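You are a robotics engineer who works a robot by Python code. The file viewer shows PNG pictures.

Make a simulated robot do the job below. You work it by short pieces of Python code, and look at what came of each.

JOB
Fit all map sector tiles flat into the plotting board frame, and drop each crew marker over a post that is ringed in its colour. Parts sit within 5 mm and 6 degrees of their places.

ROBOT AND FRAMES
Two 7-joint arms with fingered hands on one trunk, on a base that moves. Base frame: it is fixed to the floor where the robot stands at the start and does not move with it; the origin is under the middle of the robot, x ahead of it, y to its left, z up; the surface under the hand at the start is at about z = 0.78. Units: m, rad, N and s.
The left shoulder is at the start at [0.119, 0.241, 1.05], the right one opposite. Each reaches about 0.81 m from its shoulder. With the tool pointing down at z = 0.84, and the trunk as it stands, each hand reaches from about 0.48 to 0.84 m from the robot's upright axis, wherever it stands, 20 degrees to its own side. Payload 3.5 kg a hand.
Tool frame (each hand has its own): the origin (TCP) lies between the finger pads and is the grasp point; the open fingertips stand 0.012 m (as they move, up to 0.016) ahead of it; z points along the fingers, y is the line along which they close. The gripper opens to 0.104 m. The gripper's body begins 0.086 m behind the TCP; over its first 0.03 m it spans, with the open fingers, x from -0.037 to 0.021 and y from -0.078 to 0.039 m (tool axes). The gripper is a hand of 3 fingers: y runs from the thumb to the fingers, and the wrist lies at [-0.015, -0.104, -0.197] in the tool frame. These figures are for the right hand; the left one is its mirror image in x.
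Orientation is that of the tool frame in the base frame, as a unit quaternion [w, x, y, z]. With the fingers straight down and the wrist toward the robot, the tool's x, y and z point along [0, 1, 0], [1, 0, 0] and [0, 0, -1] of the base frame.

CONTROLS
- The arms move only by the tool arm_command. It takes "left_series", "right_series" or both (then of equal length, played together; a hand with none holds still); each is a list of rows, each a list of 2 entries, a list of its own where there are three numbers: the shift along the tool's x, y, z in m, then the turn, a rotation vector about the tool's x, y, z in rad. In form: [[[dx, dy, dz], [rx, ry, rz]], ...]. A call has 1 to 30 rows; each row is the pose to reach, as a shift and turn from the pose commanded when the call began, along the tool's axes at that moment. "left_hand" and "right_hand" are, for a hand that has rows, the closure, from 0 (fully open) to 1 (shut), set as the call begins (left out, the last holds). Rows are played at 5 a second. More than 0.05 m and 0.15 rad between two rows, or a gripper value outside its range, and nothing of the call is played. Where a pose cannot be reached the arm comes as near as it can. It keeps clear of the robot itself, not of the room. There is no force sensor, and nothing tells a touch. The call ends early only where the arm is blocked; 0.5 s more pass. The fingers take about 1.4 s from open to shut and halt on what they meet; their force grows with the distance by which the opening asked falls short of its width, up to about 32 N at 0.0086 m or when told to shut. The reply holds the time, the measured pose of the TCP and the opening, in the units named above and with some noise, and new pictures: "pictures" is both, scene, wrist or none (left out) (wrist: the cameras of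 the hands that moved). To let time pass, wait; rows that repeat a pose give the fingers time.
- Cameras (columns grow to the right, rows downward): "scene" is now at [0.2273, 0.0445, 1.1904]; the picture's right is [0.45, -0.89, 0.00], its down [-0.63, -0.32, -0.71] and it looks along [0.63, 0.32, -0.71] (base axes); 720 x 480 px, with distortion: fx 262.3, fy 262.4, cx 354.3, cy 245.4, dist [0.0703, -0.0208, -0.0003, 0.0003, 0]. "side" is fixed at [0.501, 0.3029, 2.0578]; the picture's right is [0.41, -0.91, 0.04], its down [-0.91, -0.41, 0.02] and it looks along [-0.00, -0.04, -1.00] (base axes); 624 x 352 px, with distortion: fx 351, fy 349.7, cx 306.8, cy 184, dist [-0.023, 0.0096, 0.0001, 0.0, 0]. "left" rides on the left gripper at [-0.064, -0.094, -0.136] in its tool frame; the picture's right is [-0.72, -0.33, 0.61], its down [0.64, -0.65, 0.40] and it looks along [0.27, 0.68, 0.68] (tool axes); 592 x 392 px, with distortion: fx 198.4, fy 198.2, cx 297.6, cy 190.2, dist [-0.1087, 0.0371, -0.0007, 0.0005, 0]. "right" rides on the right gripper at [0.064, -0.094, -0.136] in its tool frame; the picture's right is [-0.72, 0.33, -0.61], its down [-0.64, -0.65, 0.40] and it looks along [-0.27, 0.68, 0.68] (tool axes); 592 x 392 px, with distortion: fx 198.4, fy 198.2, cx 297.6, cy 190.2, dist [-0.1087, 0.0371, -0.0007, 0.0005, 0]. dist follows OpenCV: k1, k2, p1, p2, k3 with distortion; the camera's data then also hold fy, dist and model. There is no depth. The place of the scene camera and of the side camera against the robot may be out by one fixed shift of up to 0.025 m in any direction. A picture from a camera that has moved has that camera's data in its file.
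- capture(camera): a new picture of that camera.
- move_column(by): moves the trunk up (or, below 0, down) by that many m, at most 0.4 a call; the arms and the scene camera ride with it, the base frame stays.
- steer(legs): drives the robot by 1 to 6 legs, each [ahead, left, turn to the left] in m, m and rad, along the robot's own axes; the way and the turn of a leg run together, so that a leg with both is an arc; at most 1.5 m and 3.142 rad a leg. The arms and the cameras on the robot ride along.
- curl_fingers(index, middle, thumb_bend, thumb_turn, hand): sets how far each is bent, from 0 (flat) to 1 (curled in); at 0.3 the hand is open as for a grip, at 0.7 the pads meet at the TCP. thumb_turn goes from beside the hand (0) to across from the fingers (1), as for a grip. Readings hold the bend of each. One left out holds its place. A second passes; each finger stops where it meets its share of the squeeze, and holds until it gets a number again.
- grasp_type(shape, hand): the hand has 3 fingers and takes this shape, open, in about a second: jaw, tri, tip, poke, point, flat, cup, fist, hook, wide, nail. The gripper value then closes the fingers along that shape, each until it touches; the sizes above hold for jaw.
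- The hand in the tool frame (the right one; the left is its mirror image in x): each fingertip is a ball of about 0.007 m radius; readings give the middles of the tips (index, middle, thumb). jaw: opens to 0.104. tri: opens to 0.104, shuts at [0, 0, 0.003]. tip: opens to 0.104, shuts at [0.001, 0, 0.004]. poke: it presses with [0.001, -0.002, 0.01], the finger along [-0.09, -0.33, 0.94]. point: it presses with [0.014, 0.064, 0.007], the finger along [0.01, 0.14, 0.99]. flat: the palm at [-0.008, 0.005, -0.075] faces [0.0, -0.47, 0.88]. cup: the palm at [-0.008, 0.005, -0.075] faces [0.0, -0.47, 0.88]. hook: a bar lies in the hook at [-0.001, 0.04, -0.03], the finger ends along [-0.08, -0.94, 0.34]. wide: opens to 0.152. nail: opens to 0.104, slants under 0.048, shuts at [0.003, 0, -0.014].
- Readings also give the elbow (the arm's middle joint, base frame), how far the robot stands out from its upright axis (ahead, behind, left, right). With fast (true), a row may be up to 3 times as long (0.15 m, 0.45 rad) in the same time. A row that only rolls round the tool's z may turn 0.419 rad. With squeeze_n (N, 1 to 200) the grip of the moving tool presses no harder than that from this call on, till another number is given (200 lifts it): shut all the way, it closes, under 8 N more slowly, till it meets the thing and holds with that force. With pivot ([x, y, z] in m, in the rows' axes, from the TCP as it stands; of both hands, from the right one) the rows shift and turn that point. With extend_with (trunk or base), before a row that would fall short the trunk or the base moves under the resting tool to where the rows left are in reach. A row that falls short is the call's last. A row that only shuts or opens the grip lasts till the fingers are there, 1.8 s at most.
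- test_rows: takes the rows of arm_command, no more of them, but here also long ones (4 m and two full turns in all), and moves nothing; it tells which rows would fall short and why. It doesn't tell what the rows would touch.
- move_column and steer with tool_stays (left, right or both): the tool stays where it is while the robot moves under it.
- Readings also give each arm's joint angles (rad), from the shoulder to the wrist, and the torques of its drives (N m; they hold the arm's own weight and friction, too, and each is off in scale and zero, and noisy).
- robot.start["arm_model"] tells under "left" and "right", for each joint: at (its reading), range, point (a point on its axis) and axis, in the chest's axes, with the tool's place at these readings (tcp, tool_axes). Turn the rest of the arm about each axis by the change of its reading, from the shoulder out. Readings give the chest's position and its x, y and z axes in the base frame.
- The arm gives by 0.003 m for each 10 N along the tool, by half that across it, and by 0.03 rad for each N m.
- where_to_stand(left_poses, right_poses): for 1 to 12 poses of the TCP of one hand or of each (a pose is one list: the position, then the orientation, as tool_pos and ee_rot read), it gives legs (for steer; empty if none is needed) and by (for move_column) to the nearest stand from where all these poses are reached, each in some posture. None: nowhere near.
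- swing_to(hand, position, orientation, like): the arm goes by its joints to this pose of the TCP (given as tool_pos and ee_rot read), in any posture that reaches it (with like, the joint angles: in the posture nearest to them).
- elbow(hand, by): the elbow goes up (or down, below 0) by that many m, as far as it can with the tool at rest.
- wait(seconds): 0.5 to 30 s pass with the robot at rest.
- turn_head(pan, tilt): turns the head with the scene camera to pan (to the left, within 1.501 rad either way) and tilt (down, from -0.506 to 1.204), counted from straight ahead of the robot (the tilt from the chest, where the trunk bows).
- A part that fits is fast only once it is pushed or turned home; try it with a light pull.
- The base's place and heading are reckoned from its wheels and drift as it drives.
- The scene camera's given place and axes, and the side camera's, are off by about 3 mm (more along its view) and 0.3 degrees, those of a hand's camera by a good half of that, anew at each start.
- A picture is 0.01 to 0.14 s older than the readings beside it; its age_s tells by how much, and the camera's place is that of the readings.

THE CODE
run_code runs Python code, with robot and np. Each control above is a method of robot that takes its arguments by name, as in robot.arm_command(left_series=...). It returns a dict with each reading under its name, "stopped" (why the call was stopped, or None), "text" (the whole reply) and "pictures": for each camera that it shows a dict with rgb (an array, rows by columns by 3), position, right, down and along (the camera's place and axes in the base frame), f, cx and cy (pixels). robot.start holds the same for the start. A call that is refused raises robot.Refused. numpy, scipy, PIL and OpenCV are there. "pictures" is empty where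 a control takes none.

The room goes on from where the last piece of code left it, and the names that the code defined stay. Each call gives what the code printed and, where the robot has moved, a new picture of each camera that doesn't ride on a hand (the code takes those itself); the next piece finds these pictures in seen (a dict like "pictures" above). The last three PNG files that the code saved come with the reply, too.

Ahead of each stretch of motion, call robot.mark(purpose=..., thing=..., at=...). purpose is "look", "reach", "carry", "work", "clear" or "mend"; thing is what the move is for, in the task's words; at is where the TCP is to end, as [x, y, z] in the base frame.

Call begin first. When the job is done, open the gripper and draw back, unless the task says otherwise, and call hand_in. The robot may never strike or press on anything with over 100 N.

Request:
begin()

```text
The code runs in /workdir/runs/start0.
time_s: 0.0
left_tool_pos: [0.378, 0.4228, 1.0245]
left_ee_rot: [0.0, 0.709, 0.705, -0.001]
left_finger_gap: 0.1037
left_shape: jaw
left_bend: [0.3, 0.3, 0.3, 0.97]
left_fingertips: [[-0.0063, 0.0583, 0.0028], [0.0108, 0.0589, 0.0042], [-0.0001, -0.0588, 0.0021]]
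left_joint angles: [0.236, 1.332, 0.984, 2.246, 1.6, -1.901, 0.499]
left_joint torques: [3.05, 10.75, 4.0, -1.19, -0.3, 0.62, -0.02]
left_elbow: [0.1333, 0.5379, 1.0003]
right_tool_pos: [0.3404, 0.0654, 1.1898]
right_ee_rot: [0.0, 0.707, 0.707, 0.0]
right_finger_gap: 0.1038
right_shape: jaw
right_bend: [0.3, 0.3, 0.3, 0.97]
right_fingertips: [[0.0057, 0.0577, 0.003], [-0.0111, 0.0583, 0.0044], [0.0006, -0.0587, 0.0016]]
right_joint angles: [2.714, -0.044, -1.129, 1.524, -1.356, 2.004, -1.478]
right_joint torques: [6.72, 3.89, 4.25, -3.08, -0.34, -0.05, 0.07]
right_elbow: [0.3058, -0.2052, 1.2851]
trunk travel left (down, up): [-0.15, 0.604]
robot x, y, heading: [0.0016, -0.0019, -0.002]
stands out: [0.454, 0.24, 0.606, 0.3]
chest position: [0.0994, -0.0, 1.0561]
chest axes: [[0.9606, 0.0, -0.2779], [0.0, 1.0, 0.0], [0.2779, 0.0, 0.9606]]
head pan, tilt: [0.466, 0.785]
at 0 s; pictures: scene, side
```

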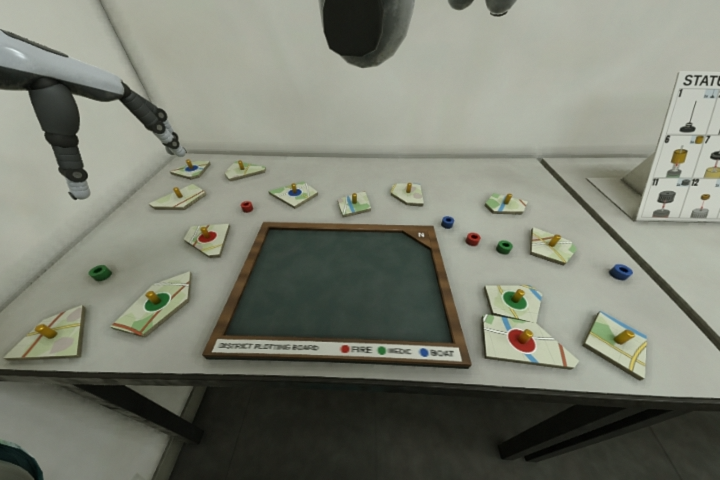

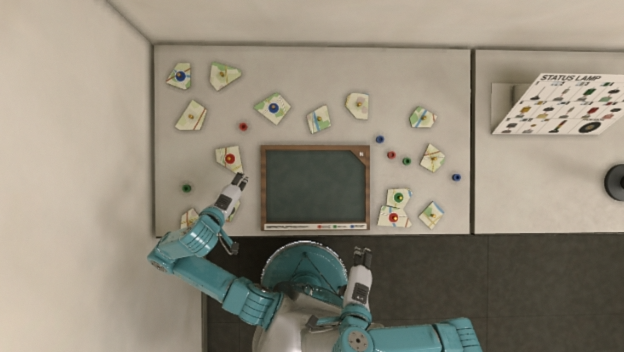

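```python
import cv2, json, os
from PIL import Image
print(robot.start.keys())
for k,v in robot.start['pictures'].items():
    print(k,{a:(b if a!='rgb' else b.shape) for a,b in v.items()})
print(json.dumps(robot.start['arm_model'],default=str))
print(robot.start['text'])
def save(name,img,sc=1,crop=None):
    if crop is not None: img=img[crop[1]:crop[3],crop[0]:crop[2]]
    if sc!=1: img=cv2.resize(img,None,fx=sc,fy=sc,interpolation=cv2.INTER_CUBIC)
    Image.fromarray(np.ascontiguousarray(img)).save(name)
P0=robot.start['pictures']
save('a.png',P0['scene']['rgb'],2.5,(0,130,720,410))
save('b.png',P0['side']['rgb'],4,(140,35,490,250))
print(os.listdir('.'))
```

```text
dict_keys(['stopped', 'text', 'time_s', 'left_tool_pos', 'left_ee_rot', 'left_finger_gap', 'left_shape', 'left_bend', 'left_fingertips', 'left_joint angles', 'left_joint torques', 'left_elbow', 'right_tool_pos', 'right_ee_rot', 'right_finger_gap', 'right_shape', 'right_bend', 'right_fingertips', 'right_joint angles', 'right_joint torques', 'right_elbow', 'trunk travel left (down, up)', 'robot x, y, heading', 'stands out', 'chest position', 'chest axes', 'head pan, tilt', 'pictures', 'arm_model'])
scene {'position': array([0.2273, 0.0445, 1.1904]), 'right': array([ 0.4492, -0.8934,  0.    ]), 'down': array([-0.6313, -0.3174, -0.7076]), 'along': array([ 0.6322,  0.3178, -0.7066]), 'f': 262.3, 'cx': 354.3, 'cy': 245.4, 'fy': 262.4, 'dist': array([ 0.0703, -0.0208, -0.0003,  0.0003,  0.    ]), 'model': 'radial', 'age_s': 0.045, 'rgb': (480, 720, 3)}
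right {'position': array([0.2442, 0.1287, 1.3242]), 'right': array([ 0.3261, -0.719 ,  0.6138]), 'down': array([-0.6533, -0.6407, -0.4035]), 'along': array([ 0.6834, -0.2693, -0.6786]), 'f': 198.4, 'cx': 297.6, 'cy': 190.2, 'fy': 198.2, 'dist': array([-0.1087,  0.0371, -0.0007,  0.0005,  0.    ]), 'model': 'radial', 'age_s': 0.034, 'rgb': (392, 592, 3)}
left {'position': array([0.2832, 0.3604, 1.1607]), 'right': array([-0.3268, -0.719 , -0.6134]), 'down': array([-0.6517,  0.6415, -0.4047]), 'along': array([ 0.6845,  0.2675, -0.6782]), 'f': 198.4, 'cx': 297.6, 'cy': 190.2, 'fy': 198.2, 'dist': array([-0.1087,  0.0371, -0.0007,  0.0005,  0.    ]), 'model': 'radial', 'age_s': 0.027, 'rgb': (392, 592, 3)}
side {'position': array([0.501 , 0.3029, 2.0578]), 'right': array([ 0.4109, -0.9109,  0.0385]), 'down': array([-0.9117, -0.4105,  0.0178]), 'along': array([-4.000e-04, -4.240e-02, -9.991e-01]), 'f': 351.0, 'cx': 306.8, 'cy': 184.0, 'fy': 349.7, 'dist': array([-0.023 ,  0.0096,  0.0001,  0.    ,  0.    ]), 'model': 'radial', 'age_s': 0.023, 'rgb': (352, 624, 3)}
{"left": {"at": [0.23475, 1.33204, 0.98524, 2.24589, 1.59977, -1.90101, 0.49951], "range": [[-1.15192, 2.96706], [-0.40143, 2.56563], [-2.56563, 2.56563], [0.03491, 2.51327], [-2.86234, 2.86234], [-2.00713, 2.00713], [-3.00197, 3.00197]], "point": [[0.02, 0.1735, 0.0], [0.02, 0.2405, 0.0], [0.025, 0.3284, -0.0208], [0.0466, 0.5392, -0.0431], [0.0754, 0.5242, 0.0448], [0.1205, 0.4384, 0.2074], [0.1645, 0.4383, 0.1744]], "axis": [[0.0, -1.0, 0.0], [0.9726, 0.0, 0.2326], [-0.055, -0.9716, 0.23], [0.9354, -0.1307, -0.3284], [-0.2382, 0.4533, -0.8589], [-0.2882, -0.8775, -0.3832], [-0.8001, 0.0008, 0.5999]], "slides": [false, false, false, false, false, false, false], "tcp": [0.2756, 0.4231, 0.0469], "tool_axes": [[0.001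, 1.0, 0.0], [0.9606, -0.001, 0.2779], [0.2779, -0.0003, -0.9606]]}, "right": {"at": [2.71311, -0.04276, -1.1287, 1.5242, -1.3556, 2.00311, -1.47864], "range": [[-1.15192, 2.96706], [-0.40143, 2.56563], [-2.56563, 2.56563], [0.03491, 2.51327], [-2.86234, 2.86234], [-2.00713, 2.00713], [-3.00197, 3.00197]], "point": [[0.02, -0.1735, 0.0], [0.02, -0.2405, 0.0], [0.0576, -0.2367, 0.0822], [0.1335, -0.2017, 0.2782], [0.1117, -0.1211, 0.3205], [0.0387, 0.05, 0.3555], [0.0827, 0.05, 0.3225]], "axis": [[0.0, -1.0, 0.0], [0.9096, 0.0, -0.4154], [0.415, 0.0428, 0.9088], [-0.8146, -0.4274, 0.3921], [-0.3854, 0.9041, 0.1847], [-0.5974, -0.092, -0.7967], [0.8, 0.0003, -0.6]], "slides": [false, false, false, false, false, false, false], "tcp": [0.1938, 0.0652, 0.195], "tool_axes": [[-0.0002, 1.0, 0.0002], [0.9606, 0.0002, 0.2779], [0.2779, 0.0002, -0.9606]]}}
time_s: 0.0
left_tool_pos: [0.378, 0.4228, 1.0245]
left_ee_rot: [0.0, 0.709, 0.705, -0.001]
left_finger_gap: 0.1037
left_shape: jaw
left_bend: [0.3, 0.3, 0.3, 0.97]
left_fingertips: [[-0.0063, 0.0583, 0.0028], [0.0108, 0.0589, 0.0042], [-0.0001, -0.0588, 0.0021]]
left_joint angles: [0.236, 1.332, 0.984, 2.246, 1.6, -1.901, 0.499]
left_joint torques: [3.05, 10.75, 4.0, -1.19, -0.3, 0.62, -0.02]
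left_elbow: [0.1333, 0.5379, 1.0003]
right_tool_pos: [0.3404, 0.0654, 1.1898]
right_ee_rot: [0.0, 0.707, 0.707, 0.0]
right_finger_gap: 0.1038
right_shape: jaw
right_bend: [0.3, 0.3, 0.3, 0.97]
right_fingertips: [[0.0057, 0.0577, 0.003], [-0.0111, 0.0583, 0.0044], [0.0006, -0.0587, 0.0016]]
right_joint angles: [2.714, -0.044, -1.129, 1.524, -1.356, 2.004, -1.478]
right_joint torques: [6.72, 3.89, 4.25, -3.08, -0.34, -0.05, 0.07]
right_elbow: [0.3058, -0.2052, 1.2851]
trunk travel left (down, up): [-0.15, 0.604]
robot x, y, heading: [0.0016, -0.0019, -0.002]
stands out: [0.454, 0.24, 0.606, 0.3]
chest position: [0.0994, -0.0, 1.0561]
chest axes: [[0.9606, 0.0, -0.2779], [0.0, 1.0, 0.0], [0.2779, 0.0, 0.9606]]
head pan, tilt: [0.466, 0.785]
['now.json', '.link', '.new', 'a.png', '.mark', '.shown', 'printed.txt', 'pics', 'b.png']
at 0 s; pictures: a.png, b.png
```

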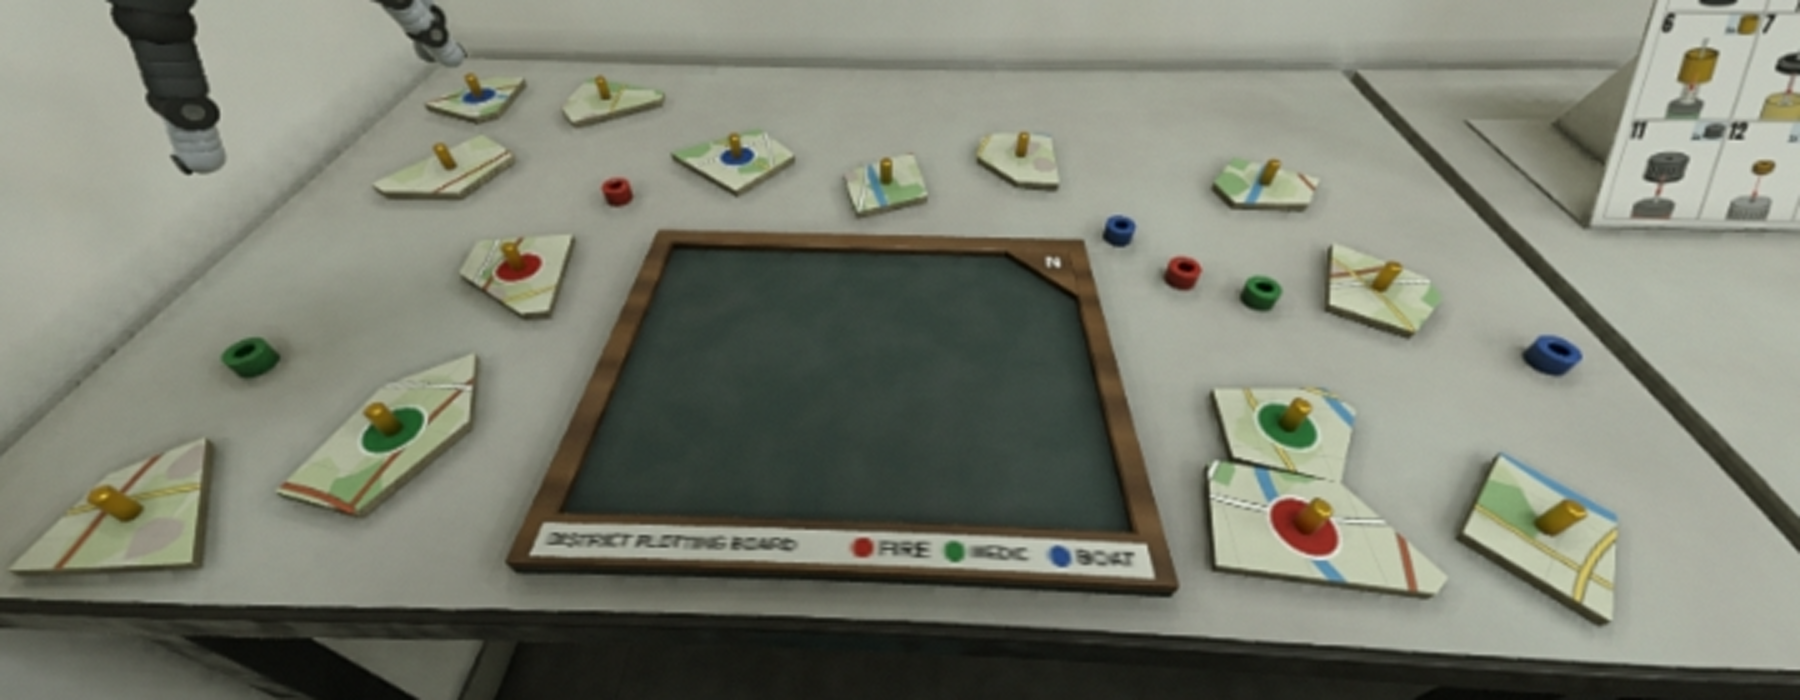

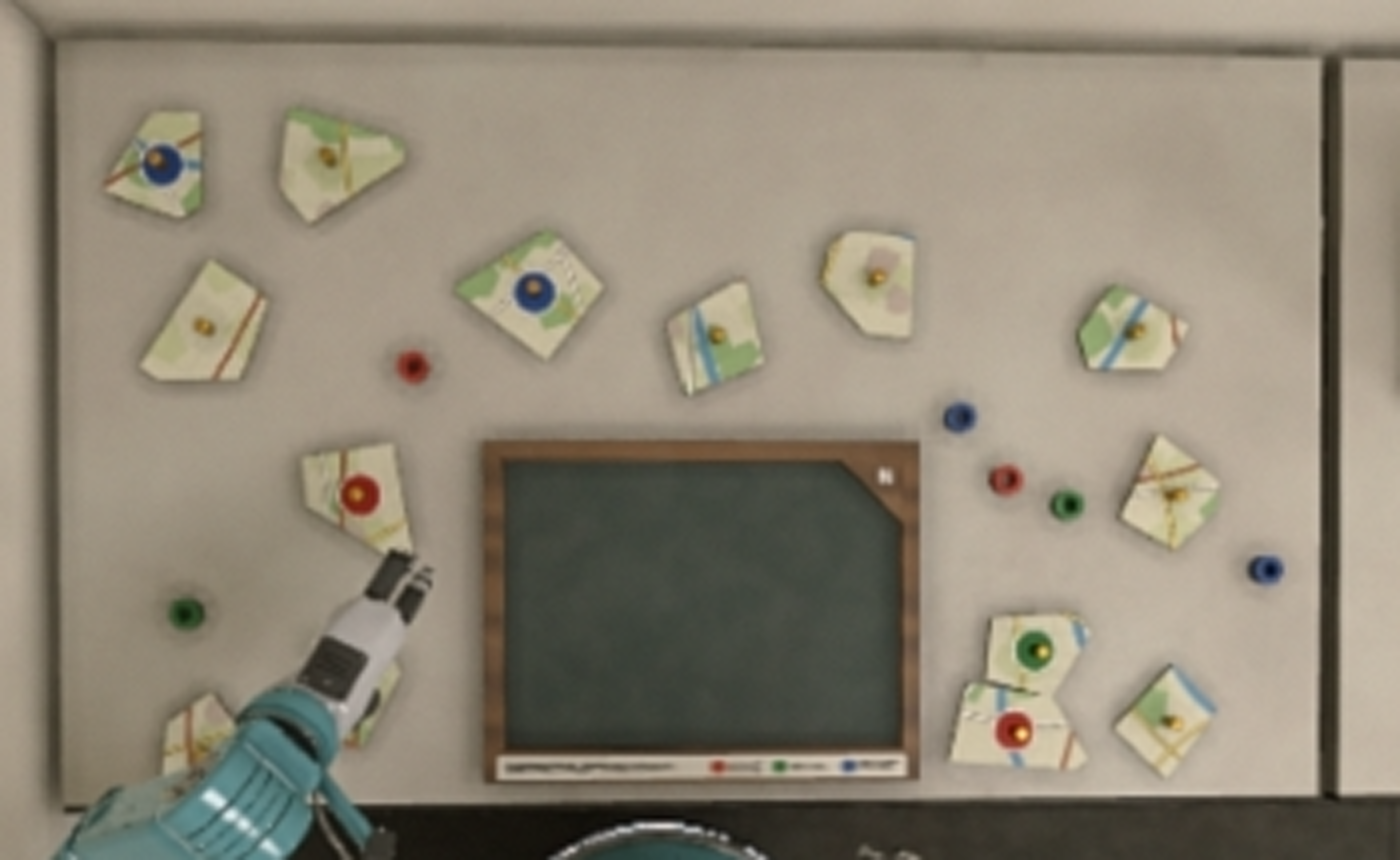

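```python
import time
def cap(cam,n=1):
    ims=[];p=None
    for i in range(n):
        r=robot.capture(camera=cam)
        p=r['pictures'][cam]; ims.append(p['rgb'].astype(np.float32))
    p=dict(p); p['rgb']=np.clip(np.mean(ims,0)+0.5,0,255).astype(np.uint8); p['f32']=np.mean(ims,0)
    return p
t=time.time()
V0={c:cap(c,6) for c in ['scene','side','left','right']}
print(time.time()-t)
r=robot.capture(camera='side'); print(r.keys(), r['text'])
save('a.png',V0['left']['rgb'],2.5)
save('b.png',V0['right']['rgb'],2.5)
save('c.png',V0['scene']['rgb'],7,(470,270,660,390))
```

```text
16.200087070465088
dict_keys(['stopped', 'text', 'taken', 'pictures']) taken
at 0 s; pictures: a.png, b.png, c.png
```

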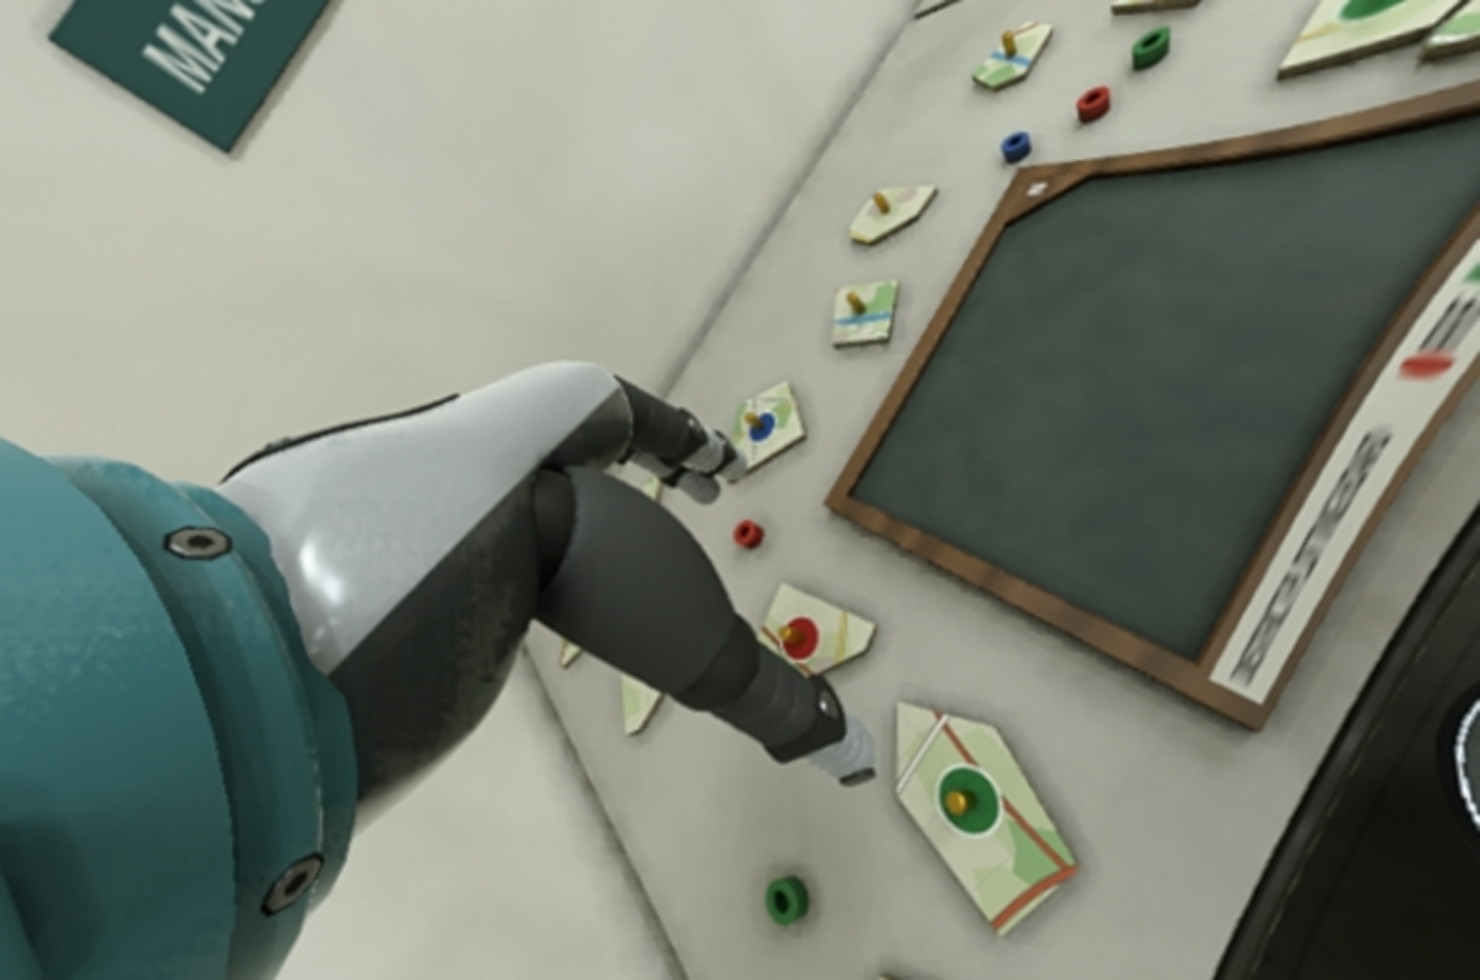

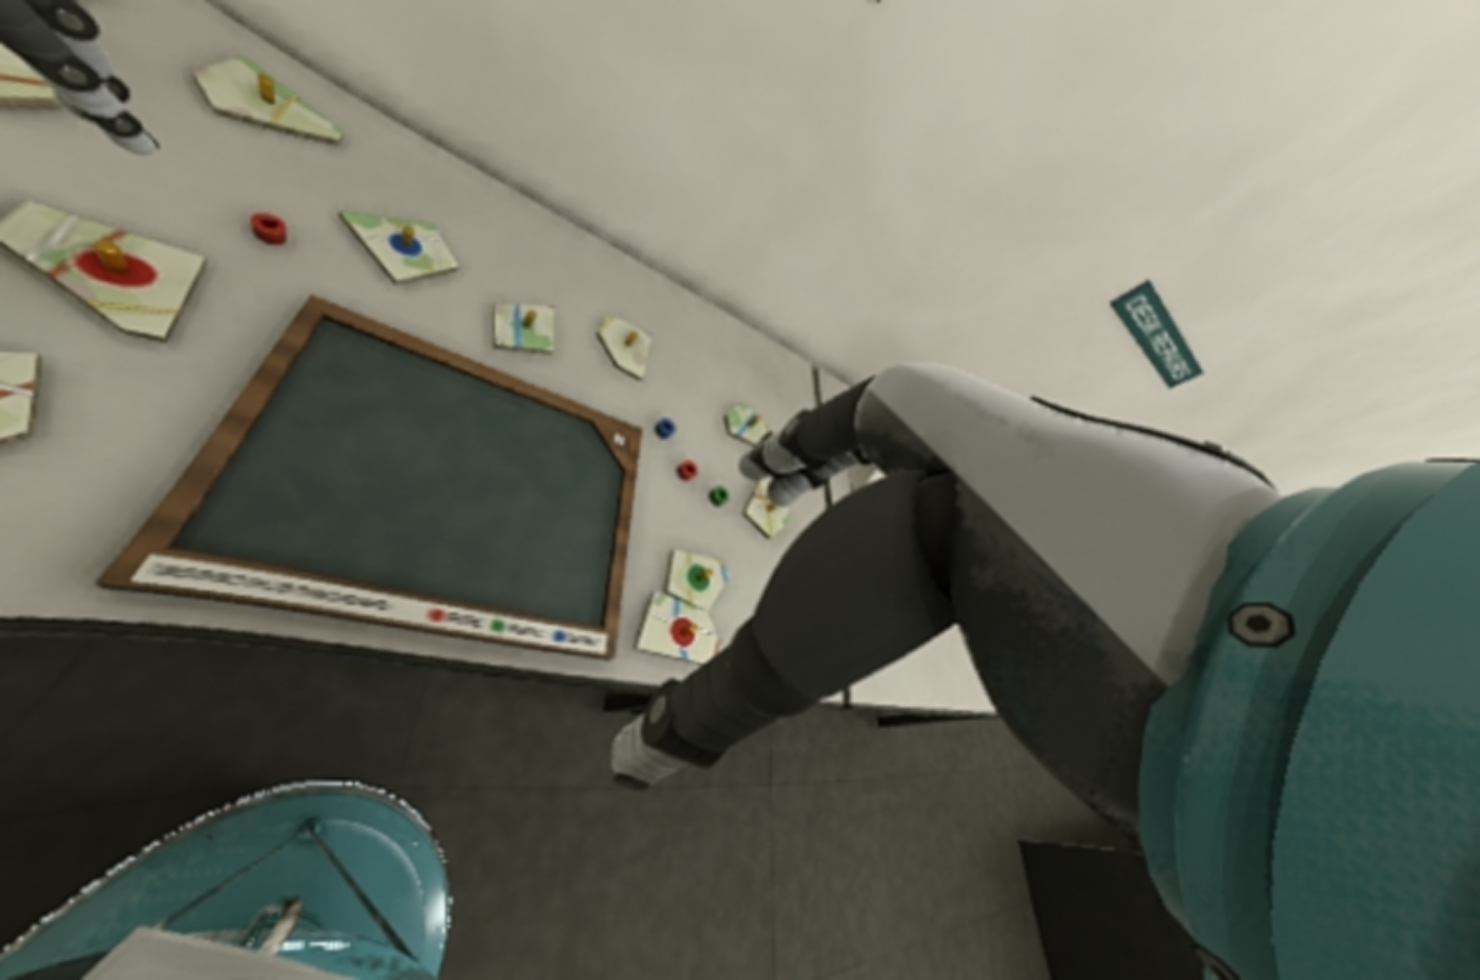

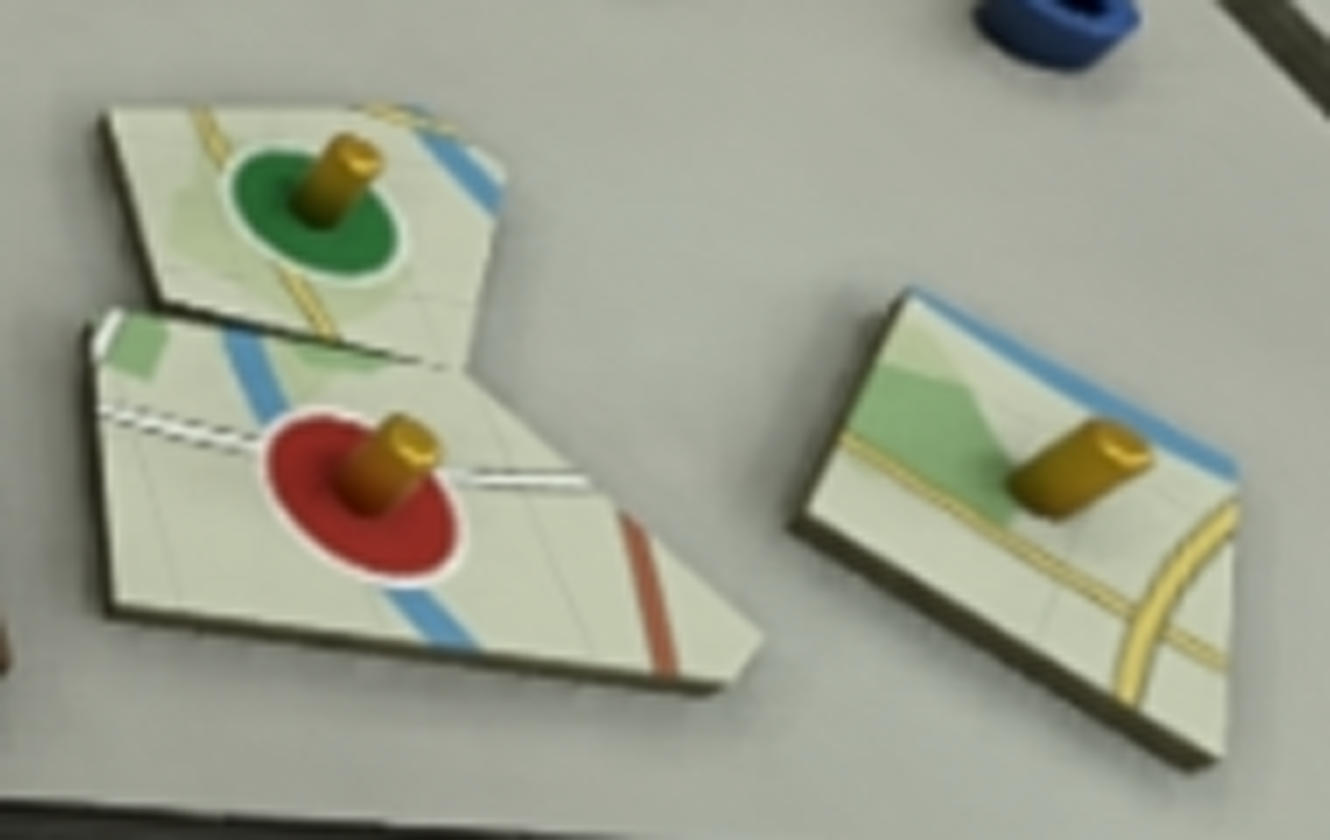

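```python
from scipy.spatial.transform import Rotation as Rot
from scipy.optimize import least_squares
def camR(p):
    R=np.array([p['right'],p['down'],p['along']],float)
    u,s,vt=np.linalg.svd(R); return u@vt
def proj(p,X):
    X=np.asarray(X,float); c=(X-p['position'])@camR(p).T
    x=c[...,0]/c[...,2]; y=c[...,1]/c[...,2]
    k1,k2,p1,p2,k3=p['dist']; r2=x*x+y*y; f=1+k1*r2+k2*r2*r2+k3*r2**3
    xd=x*f+2*p1*x*y+p2*(r2+2*x*x); yd=y*f+p1*(r2+2*y*y)+2*p2*x*y
    return np.stack([xd*p['f']+p['cx'],yd*p['fy']+p['cy']],-1)
def ray(p,uv):
    uv=np.asarray(uv,float); xd=(uv[...,0]-p['cx'])/p['f']; yd=(uv[...,1]-p['cy'])/p['fy']
    k1,k2,p1,p2,k3=p['dist']; x=xd.copy(); y=yd.copy()
    for i in range(60):
        r2=x*x+y*y; f=1+k1*r2+k2*r2*r2+k3*r2**3
        x=0.5*x+0.5*(xd-2*p1*x*y-p2*(r2+2*x*x))/f; y=0.5*y+0.5*(yd-p1*(r2+2*y*y)-2*p2*x*y)/f
    d=np.stack([x,y,np.ones_like(x)],-1)@camR(p); return d/np.linalg.norm(d,axis=-1,keepdims=True)
def onz(p,uv,z):
    d=ray(p,uv); t=(z-p['position'][2])/d[...,2]; return p['position']+d*t[...,None]
# table axes
a=onz(V0['side'],np.array([[261,145.],[369.5,145.3]]),0.79); print(a)
d=a[1]-a[0]; TH=np.arctan2(d[1],d[0]); print(np.degrees(TH))
TH=np.radians(-65.7)
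EU=np.array([np.cos(TH),np.sin(TH),0]); EV=np.array([-np.sin(TH),np.cos(TH),0])
def uv2b(u,v,z): 
    u=np.asarray(u,float);v=np.asarray(v,float); return u[...,None]*EU+v[...,None]*EV+np.asarray(z,float)[...,None]*np.array([0,0,1.])
def b2uv(X): X=np.asarray(X); return np.stack([X@EU,X@EV],-1)
def rect(p,z,u0,u1,v0,v1,res=0.001,interp=cv2.INTER_CUBIC):
    us=np.arange(u0,u1-1e-9,res); vs=np.arange(v1,v0+1e-9,-res); U,Vv=np.meshgrid(us,vs)
    X=uv2b(U,Vv,np.full_like(U,z)); m=proj(p,X).astype(np.float32)
    dep=(X-p['position'])@camR(p)[2]; m[dep<0.01]=-100
    return cv2.remap(p['rgb'],m[...,0],m[...,1],interp)
print(b2uv(a))
for n,c in zip('abc',['scene','side','right']):
    save(n+'.png',rect(V0[c],0.786,-0.65,0.55,0.35,1.1,0.00075))
```

```text
[[0.56109703 0.45706581 0.79      ]
 [0.72297304 0.09911126 0.79      ]]
-65.66632615824115
[[-0.1856718   0.69947482]
 [ 0.20718346  0.6997057 ]]
at 0 s; pictures: a.png, b.png, c.png
```

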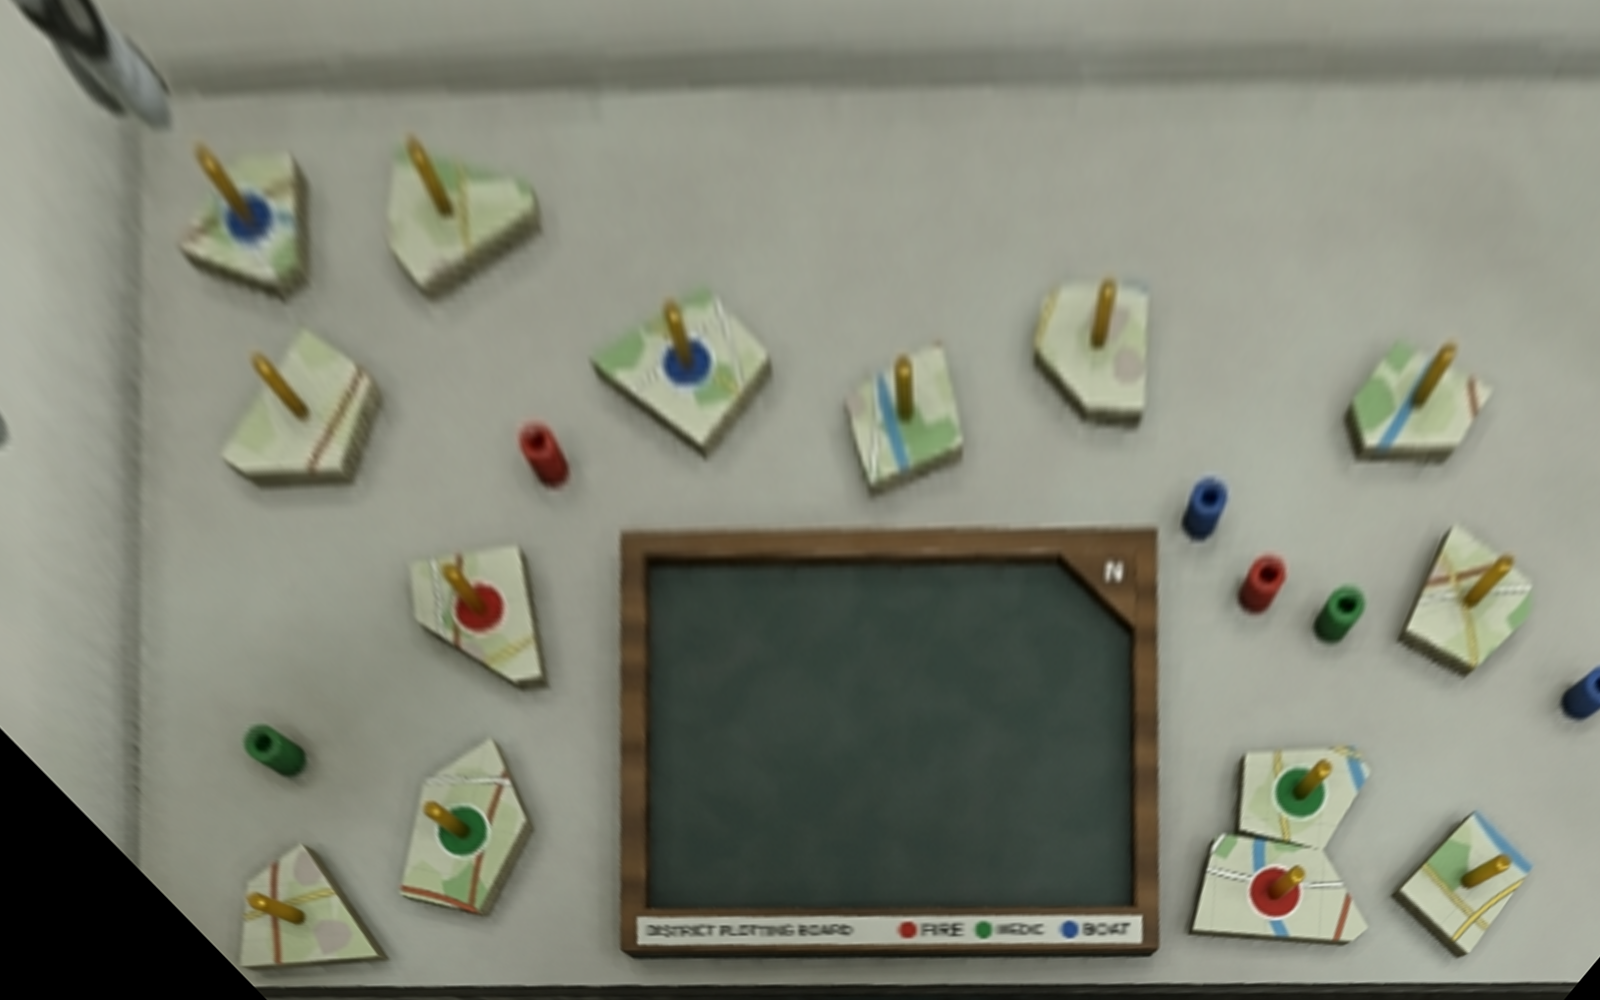

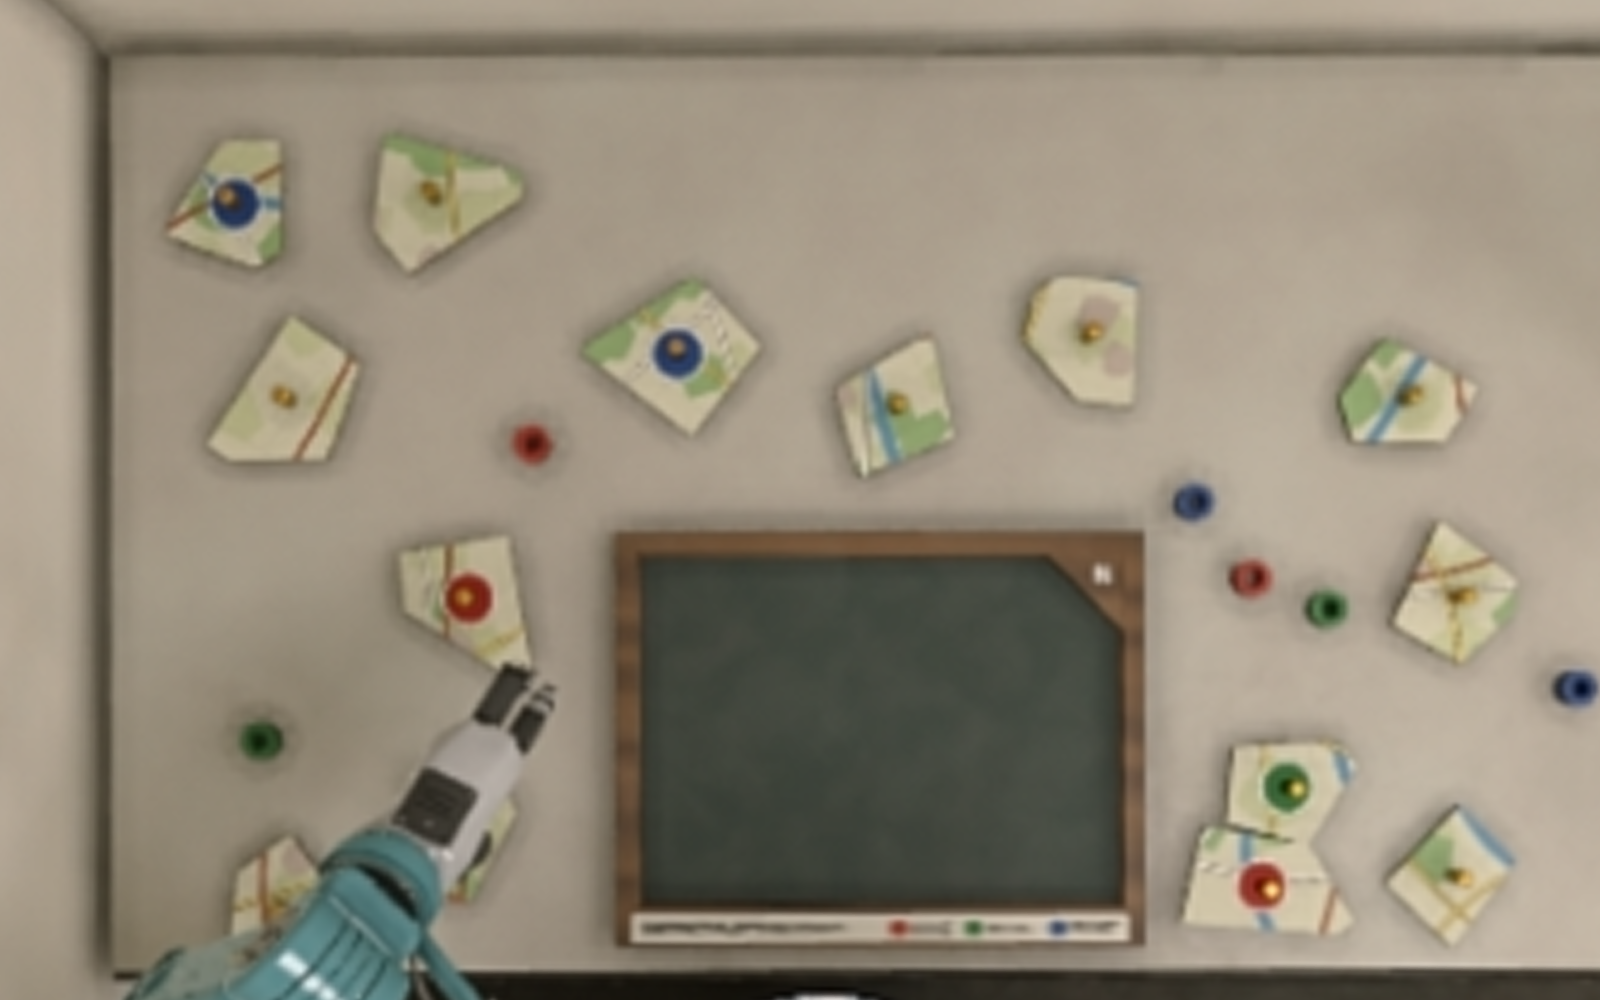

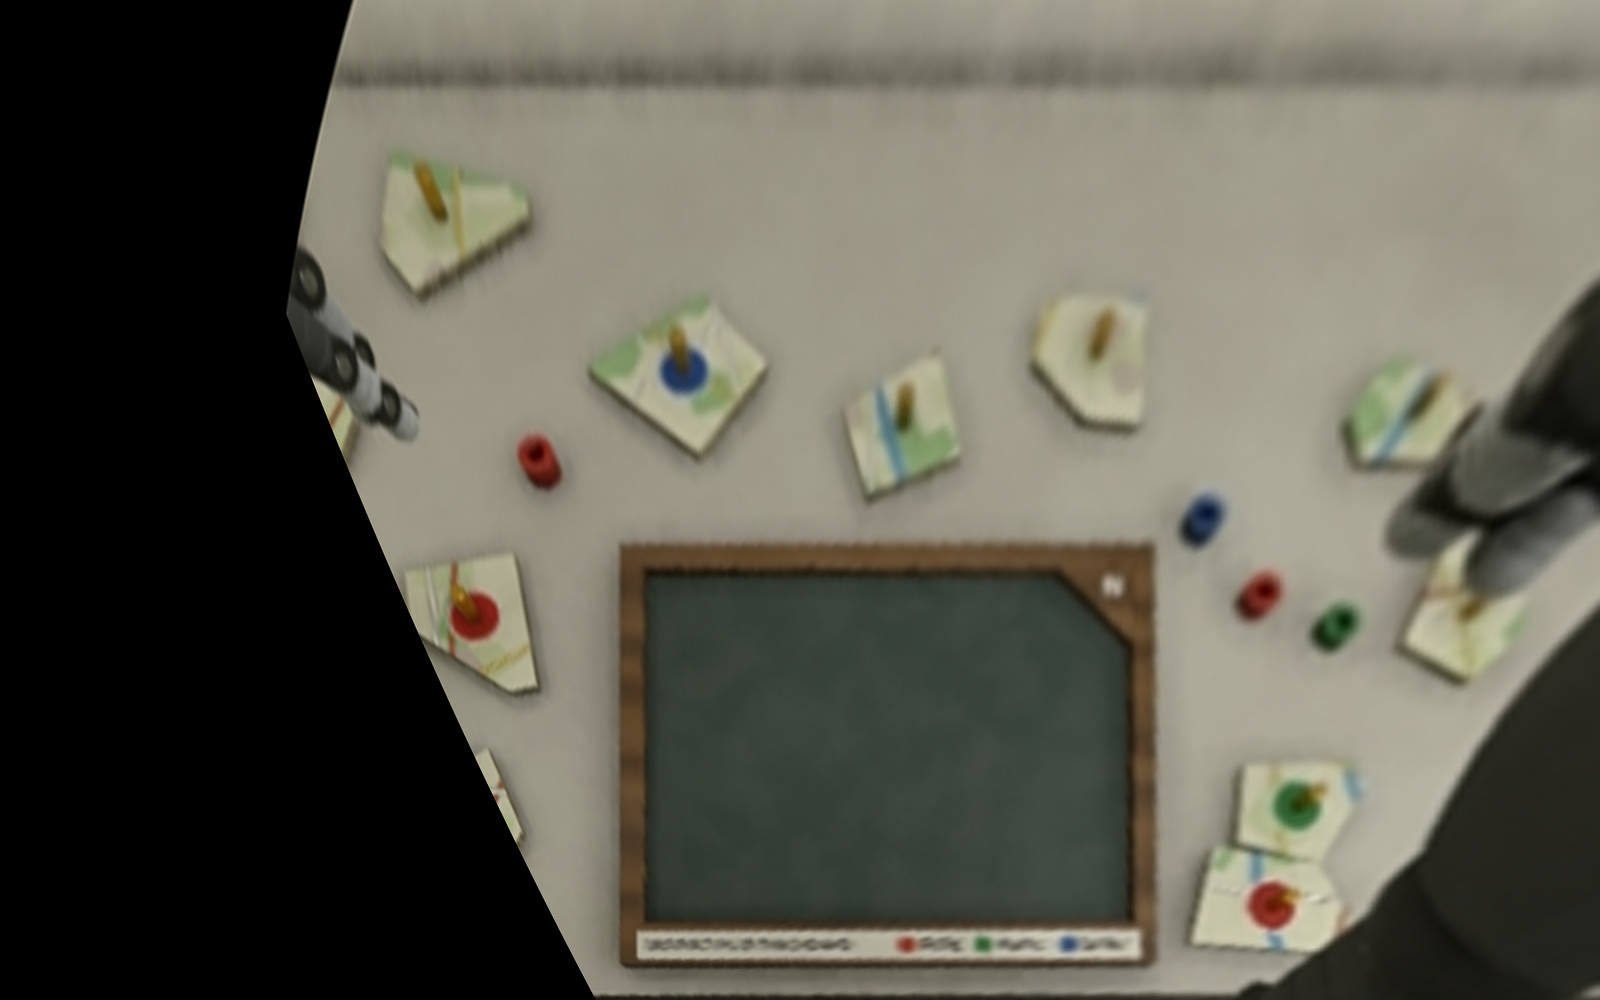

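```python
def px2uv(p): p=np.asarray(p,float); return np.stack([-0.65+p[...,0]*0.00075,1.1-p[...,1]*0.00075],-1)
C0={1:(245,215),2:(450,212),3:(298,410),4:(686,365),5:(905,415),6:(1097,348),7:(1415,402),8:(478,610),9:(463,830),10:(300,912),11:(1468,600),12:(1300,793),13:(1275,892),14:(1465,885)}
C0={k:px2uv(v) for k,v in C0.items()}
def crop(p,c,z=0.786,h=0.085,res=0.0004,lab=None):
    im=rect(p,z,c[0]-h,c[0]+h,c[1]-h,c[1]+h,res).copy()
    if lab is not None: cv2.putText(im,str(lab),(5,25),0,0.8,(255,0,0),2)
    return im
def sheet(ims,n):
    while len(ims)%n: ims=ims+[np.zeros_like(ims[0])]
    return np.vstack([np.hstack(ims[i:i+n]) for i in range(0,len(ims),n)])
for nm,ks in zip('abc',[[1,2,3,4,5],[6,7,8,9,10],[11,12,13,14]]):
    ims=[]
    for cam in ['scene','side',None]:
        for k in ks:
            c=cam or ('left' if k in (8,9,10,3,5,6,7) else 'right')
            ims.append(crop(V0[c],C0[k],res=0.00045,lab=f'{k} {c}'))
    save(nm+'.png',sheet(ims,len(ks)))
```

```text
at 0 s; pictures: a.png, b.png, c.png
```

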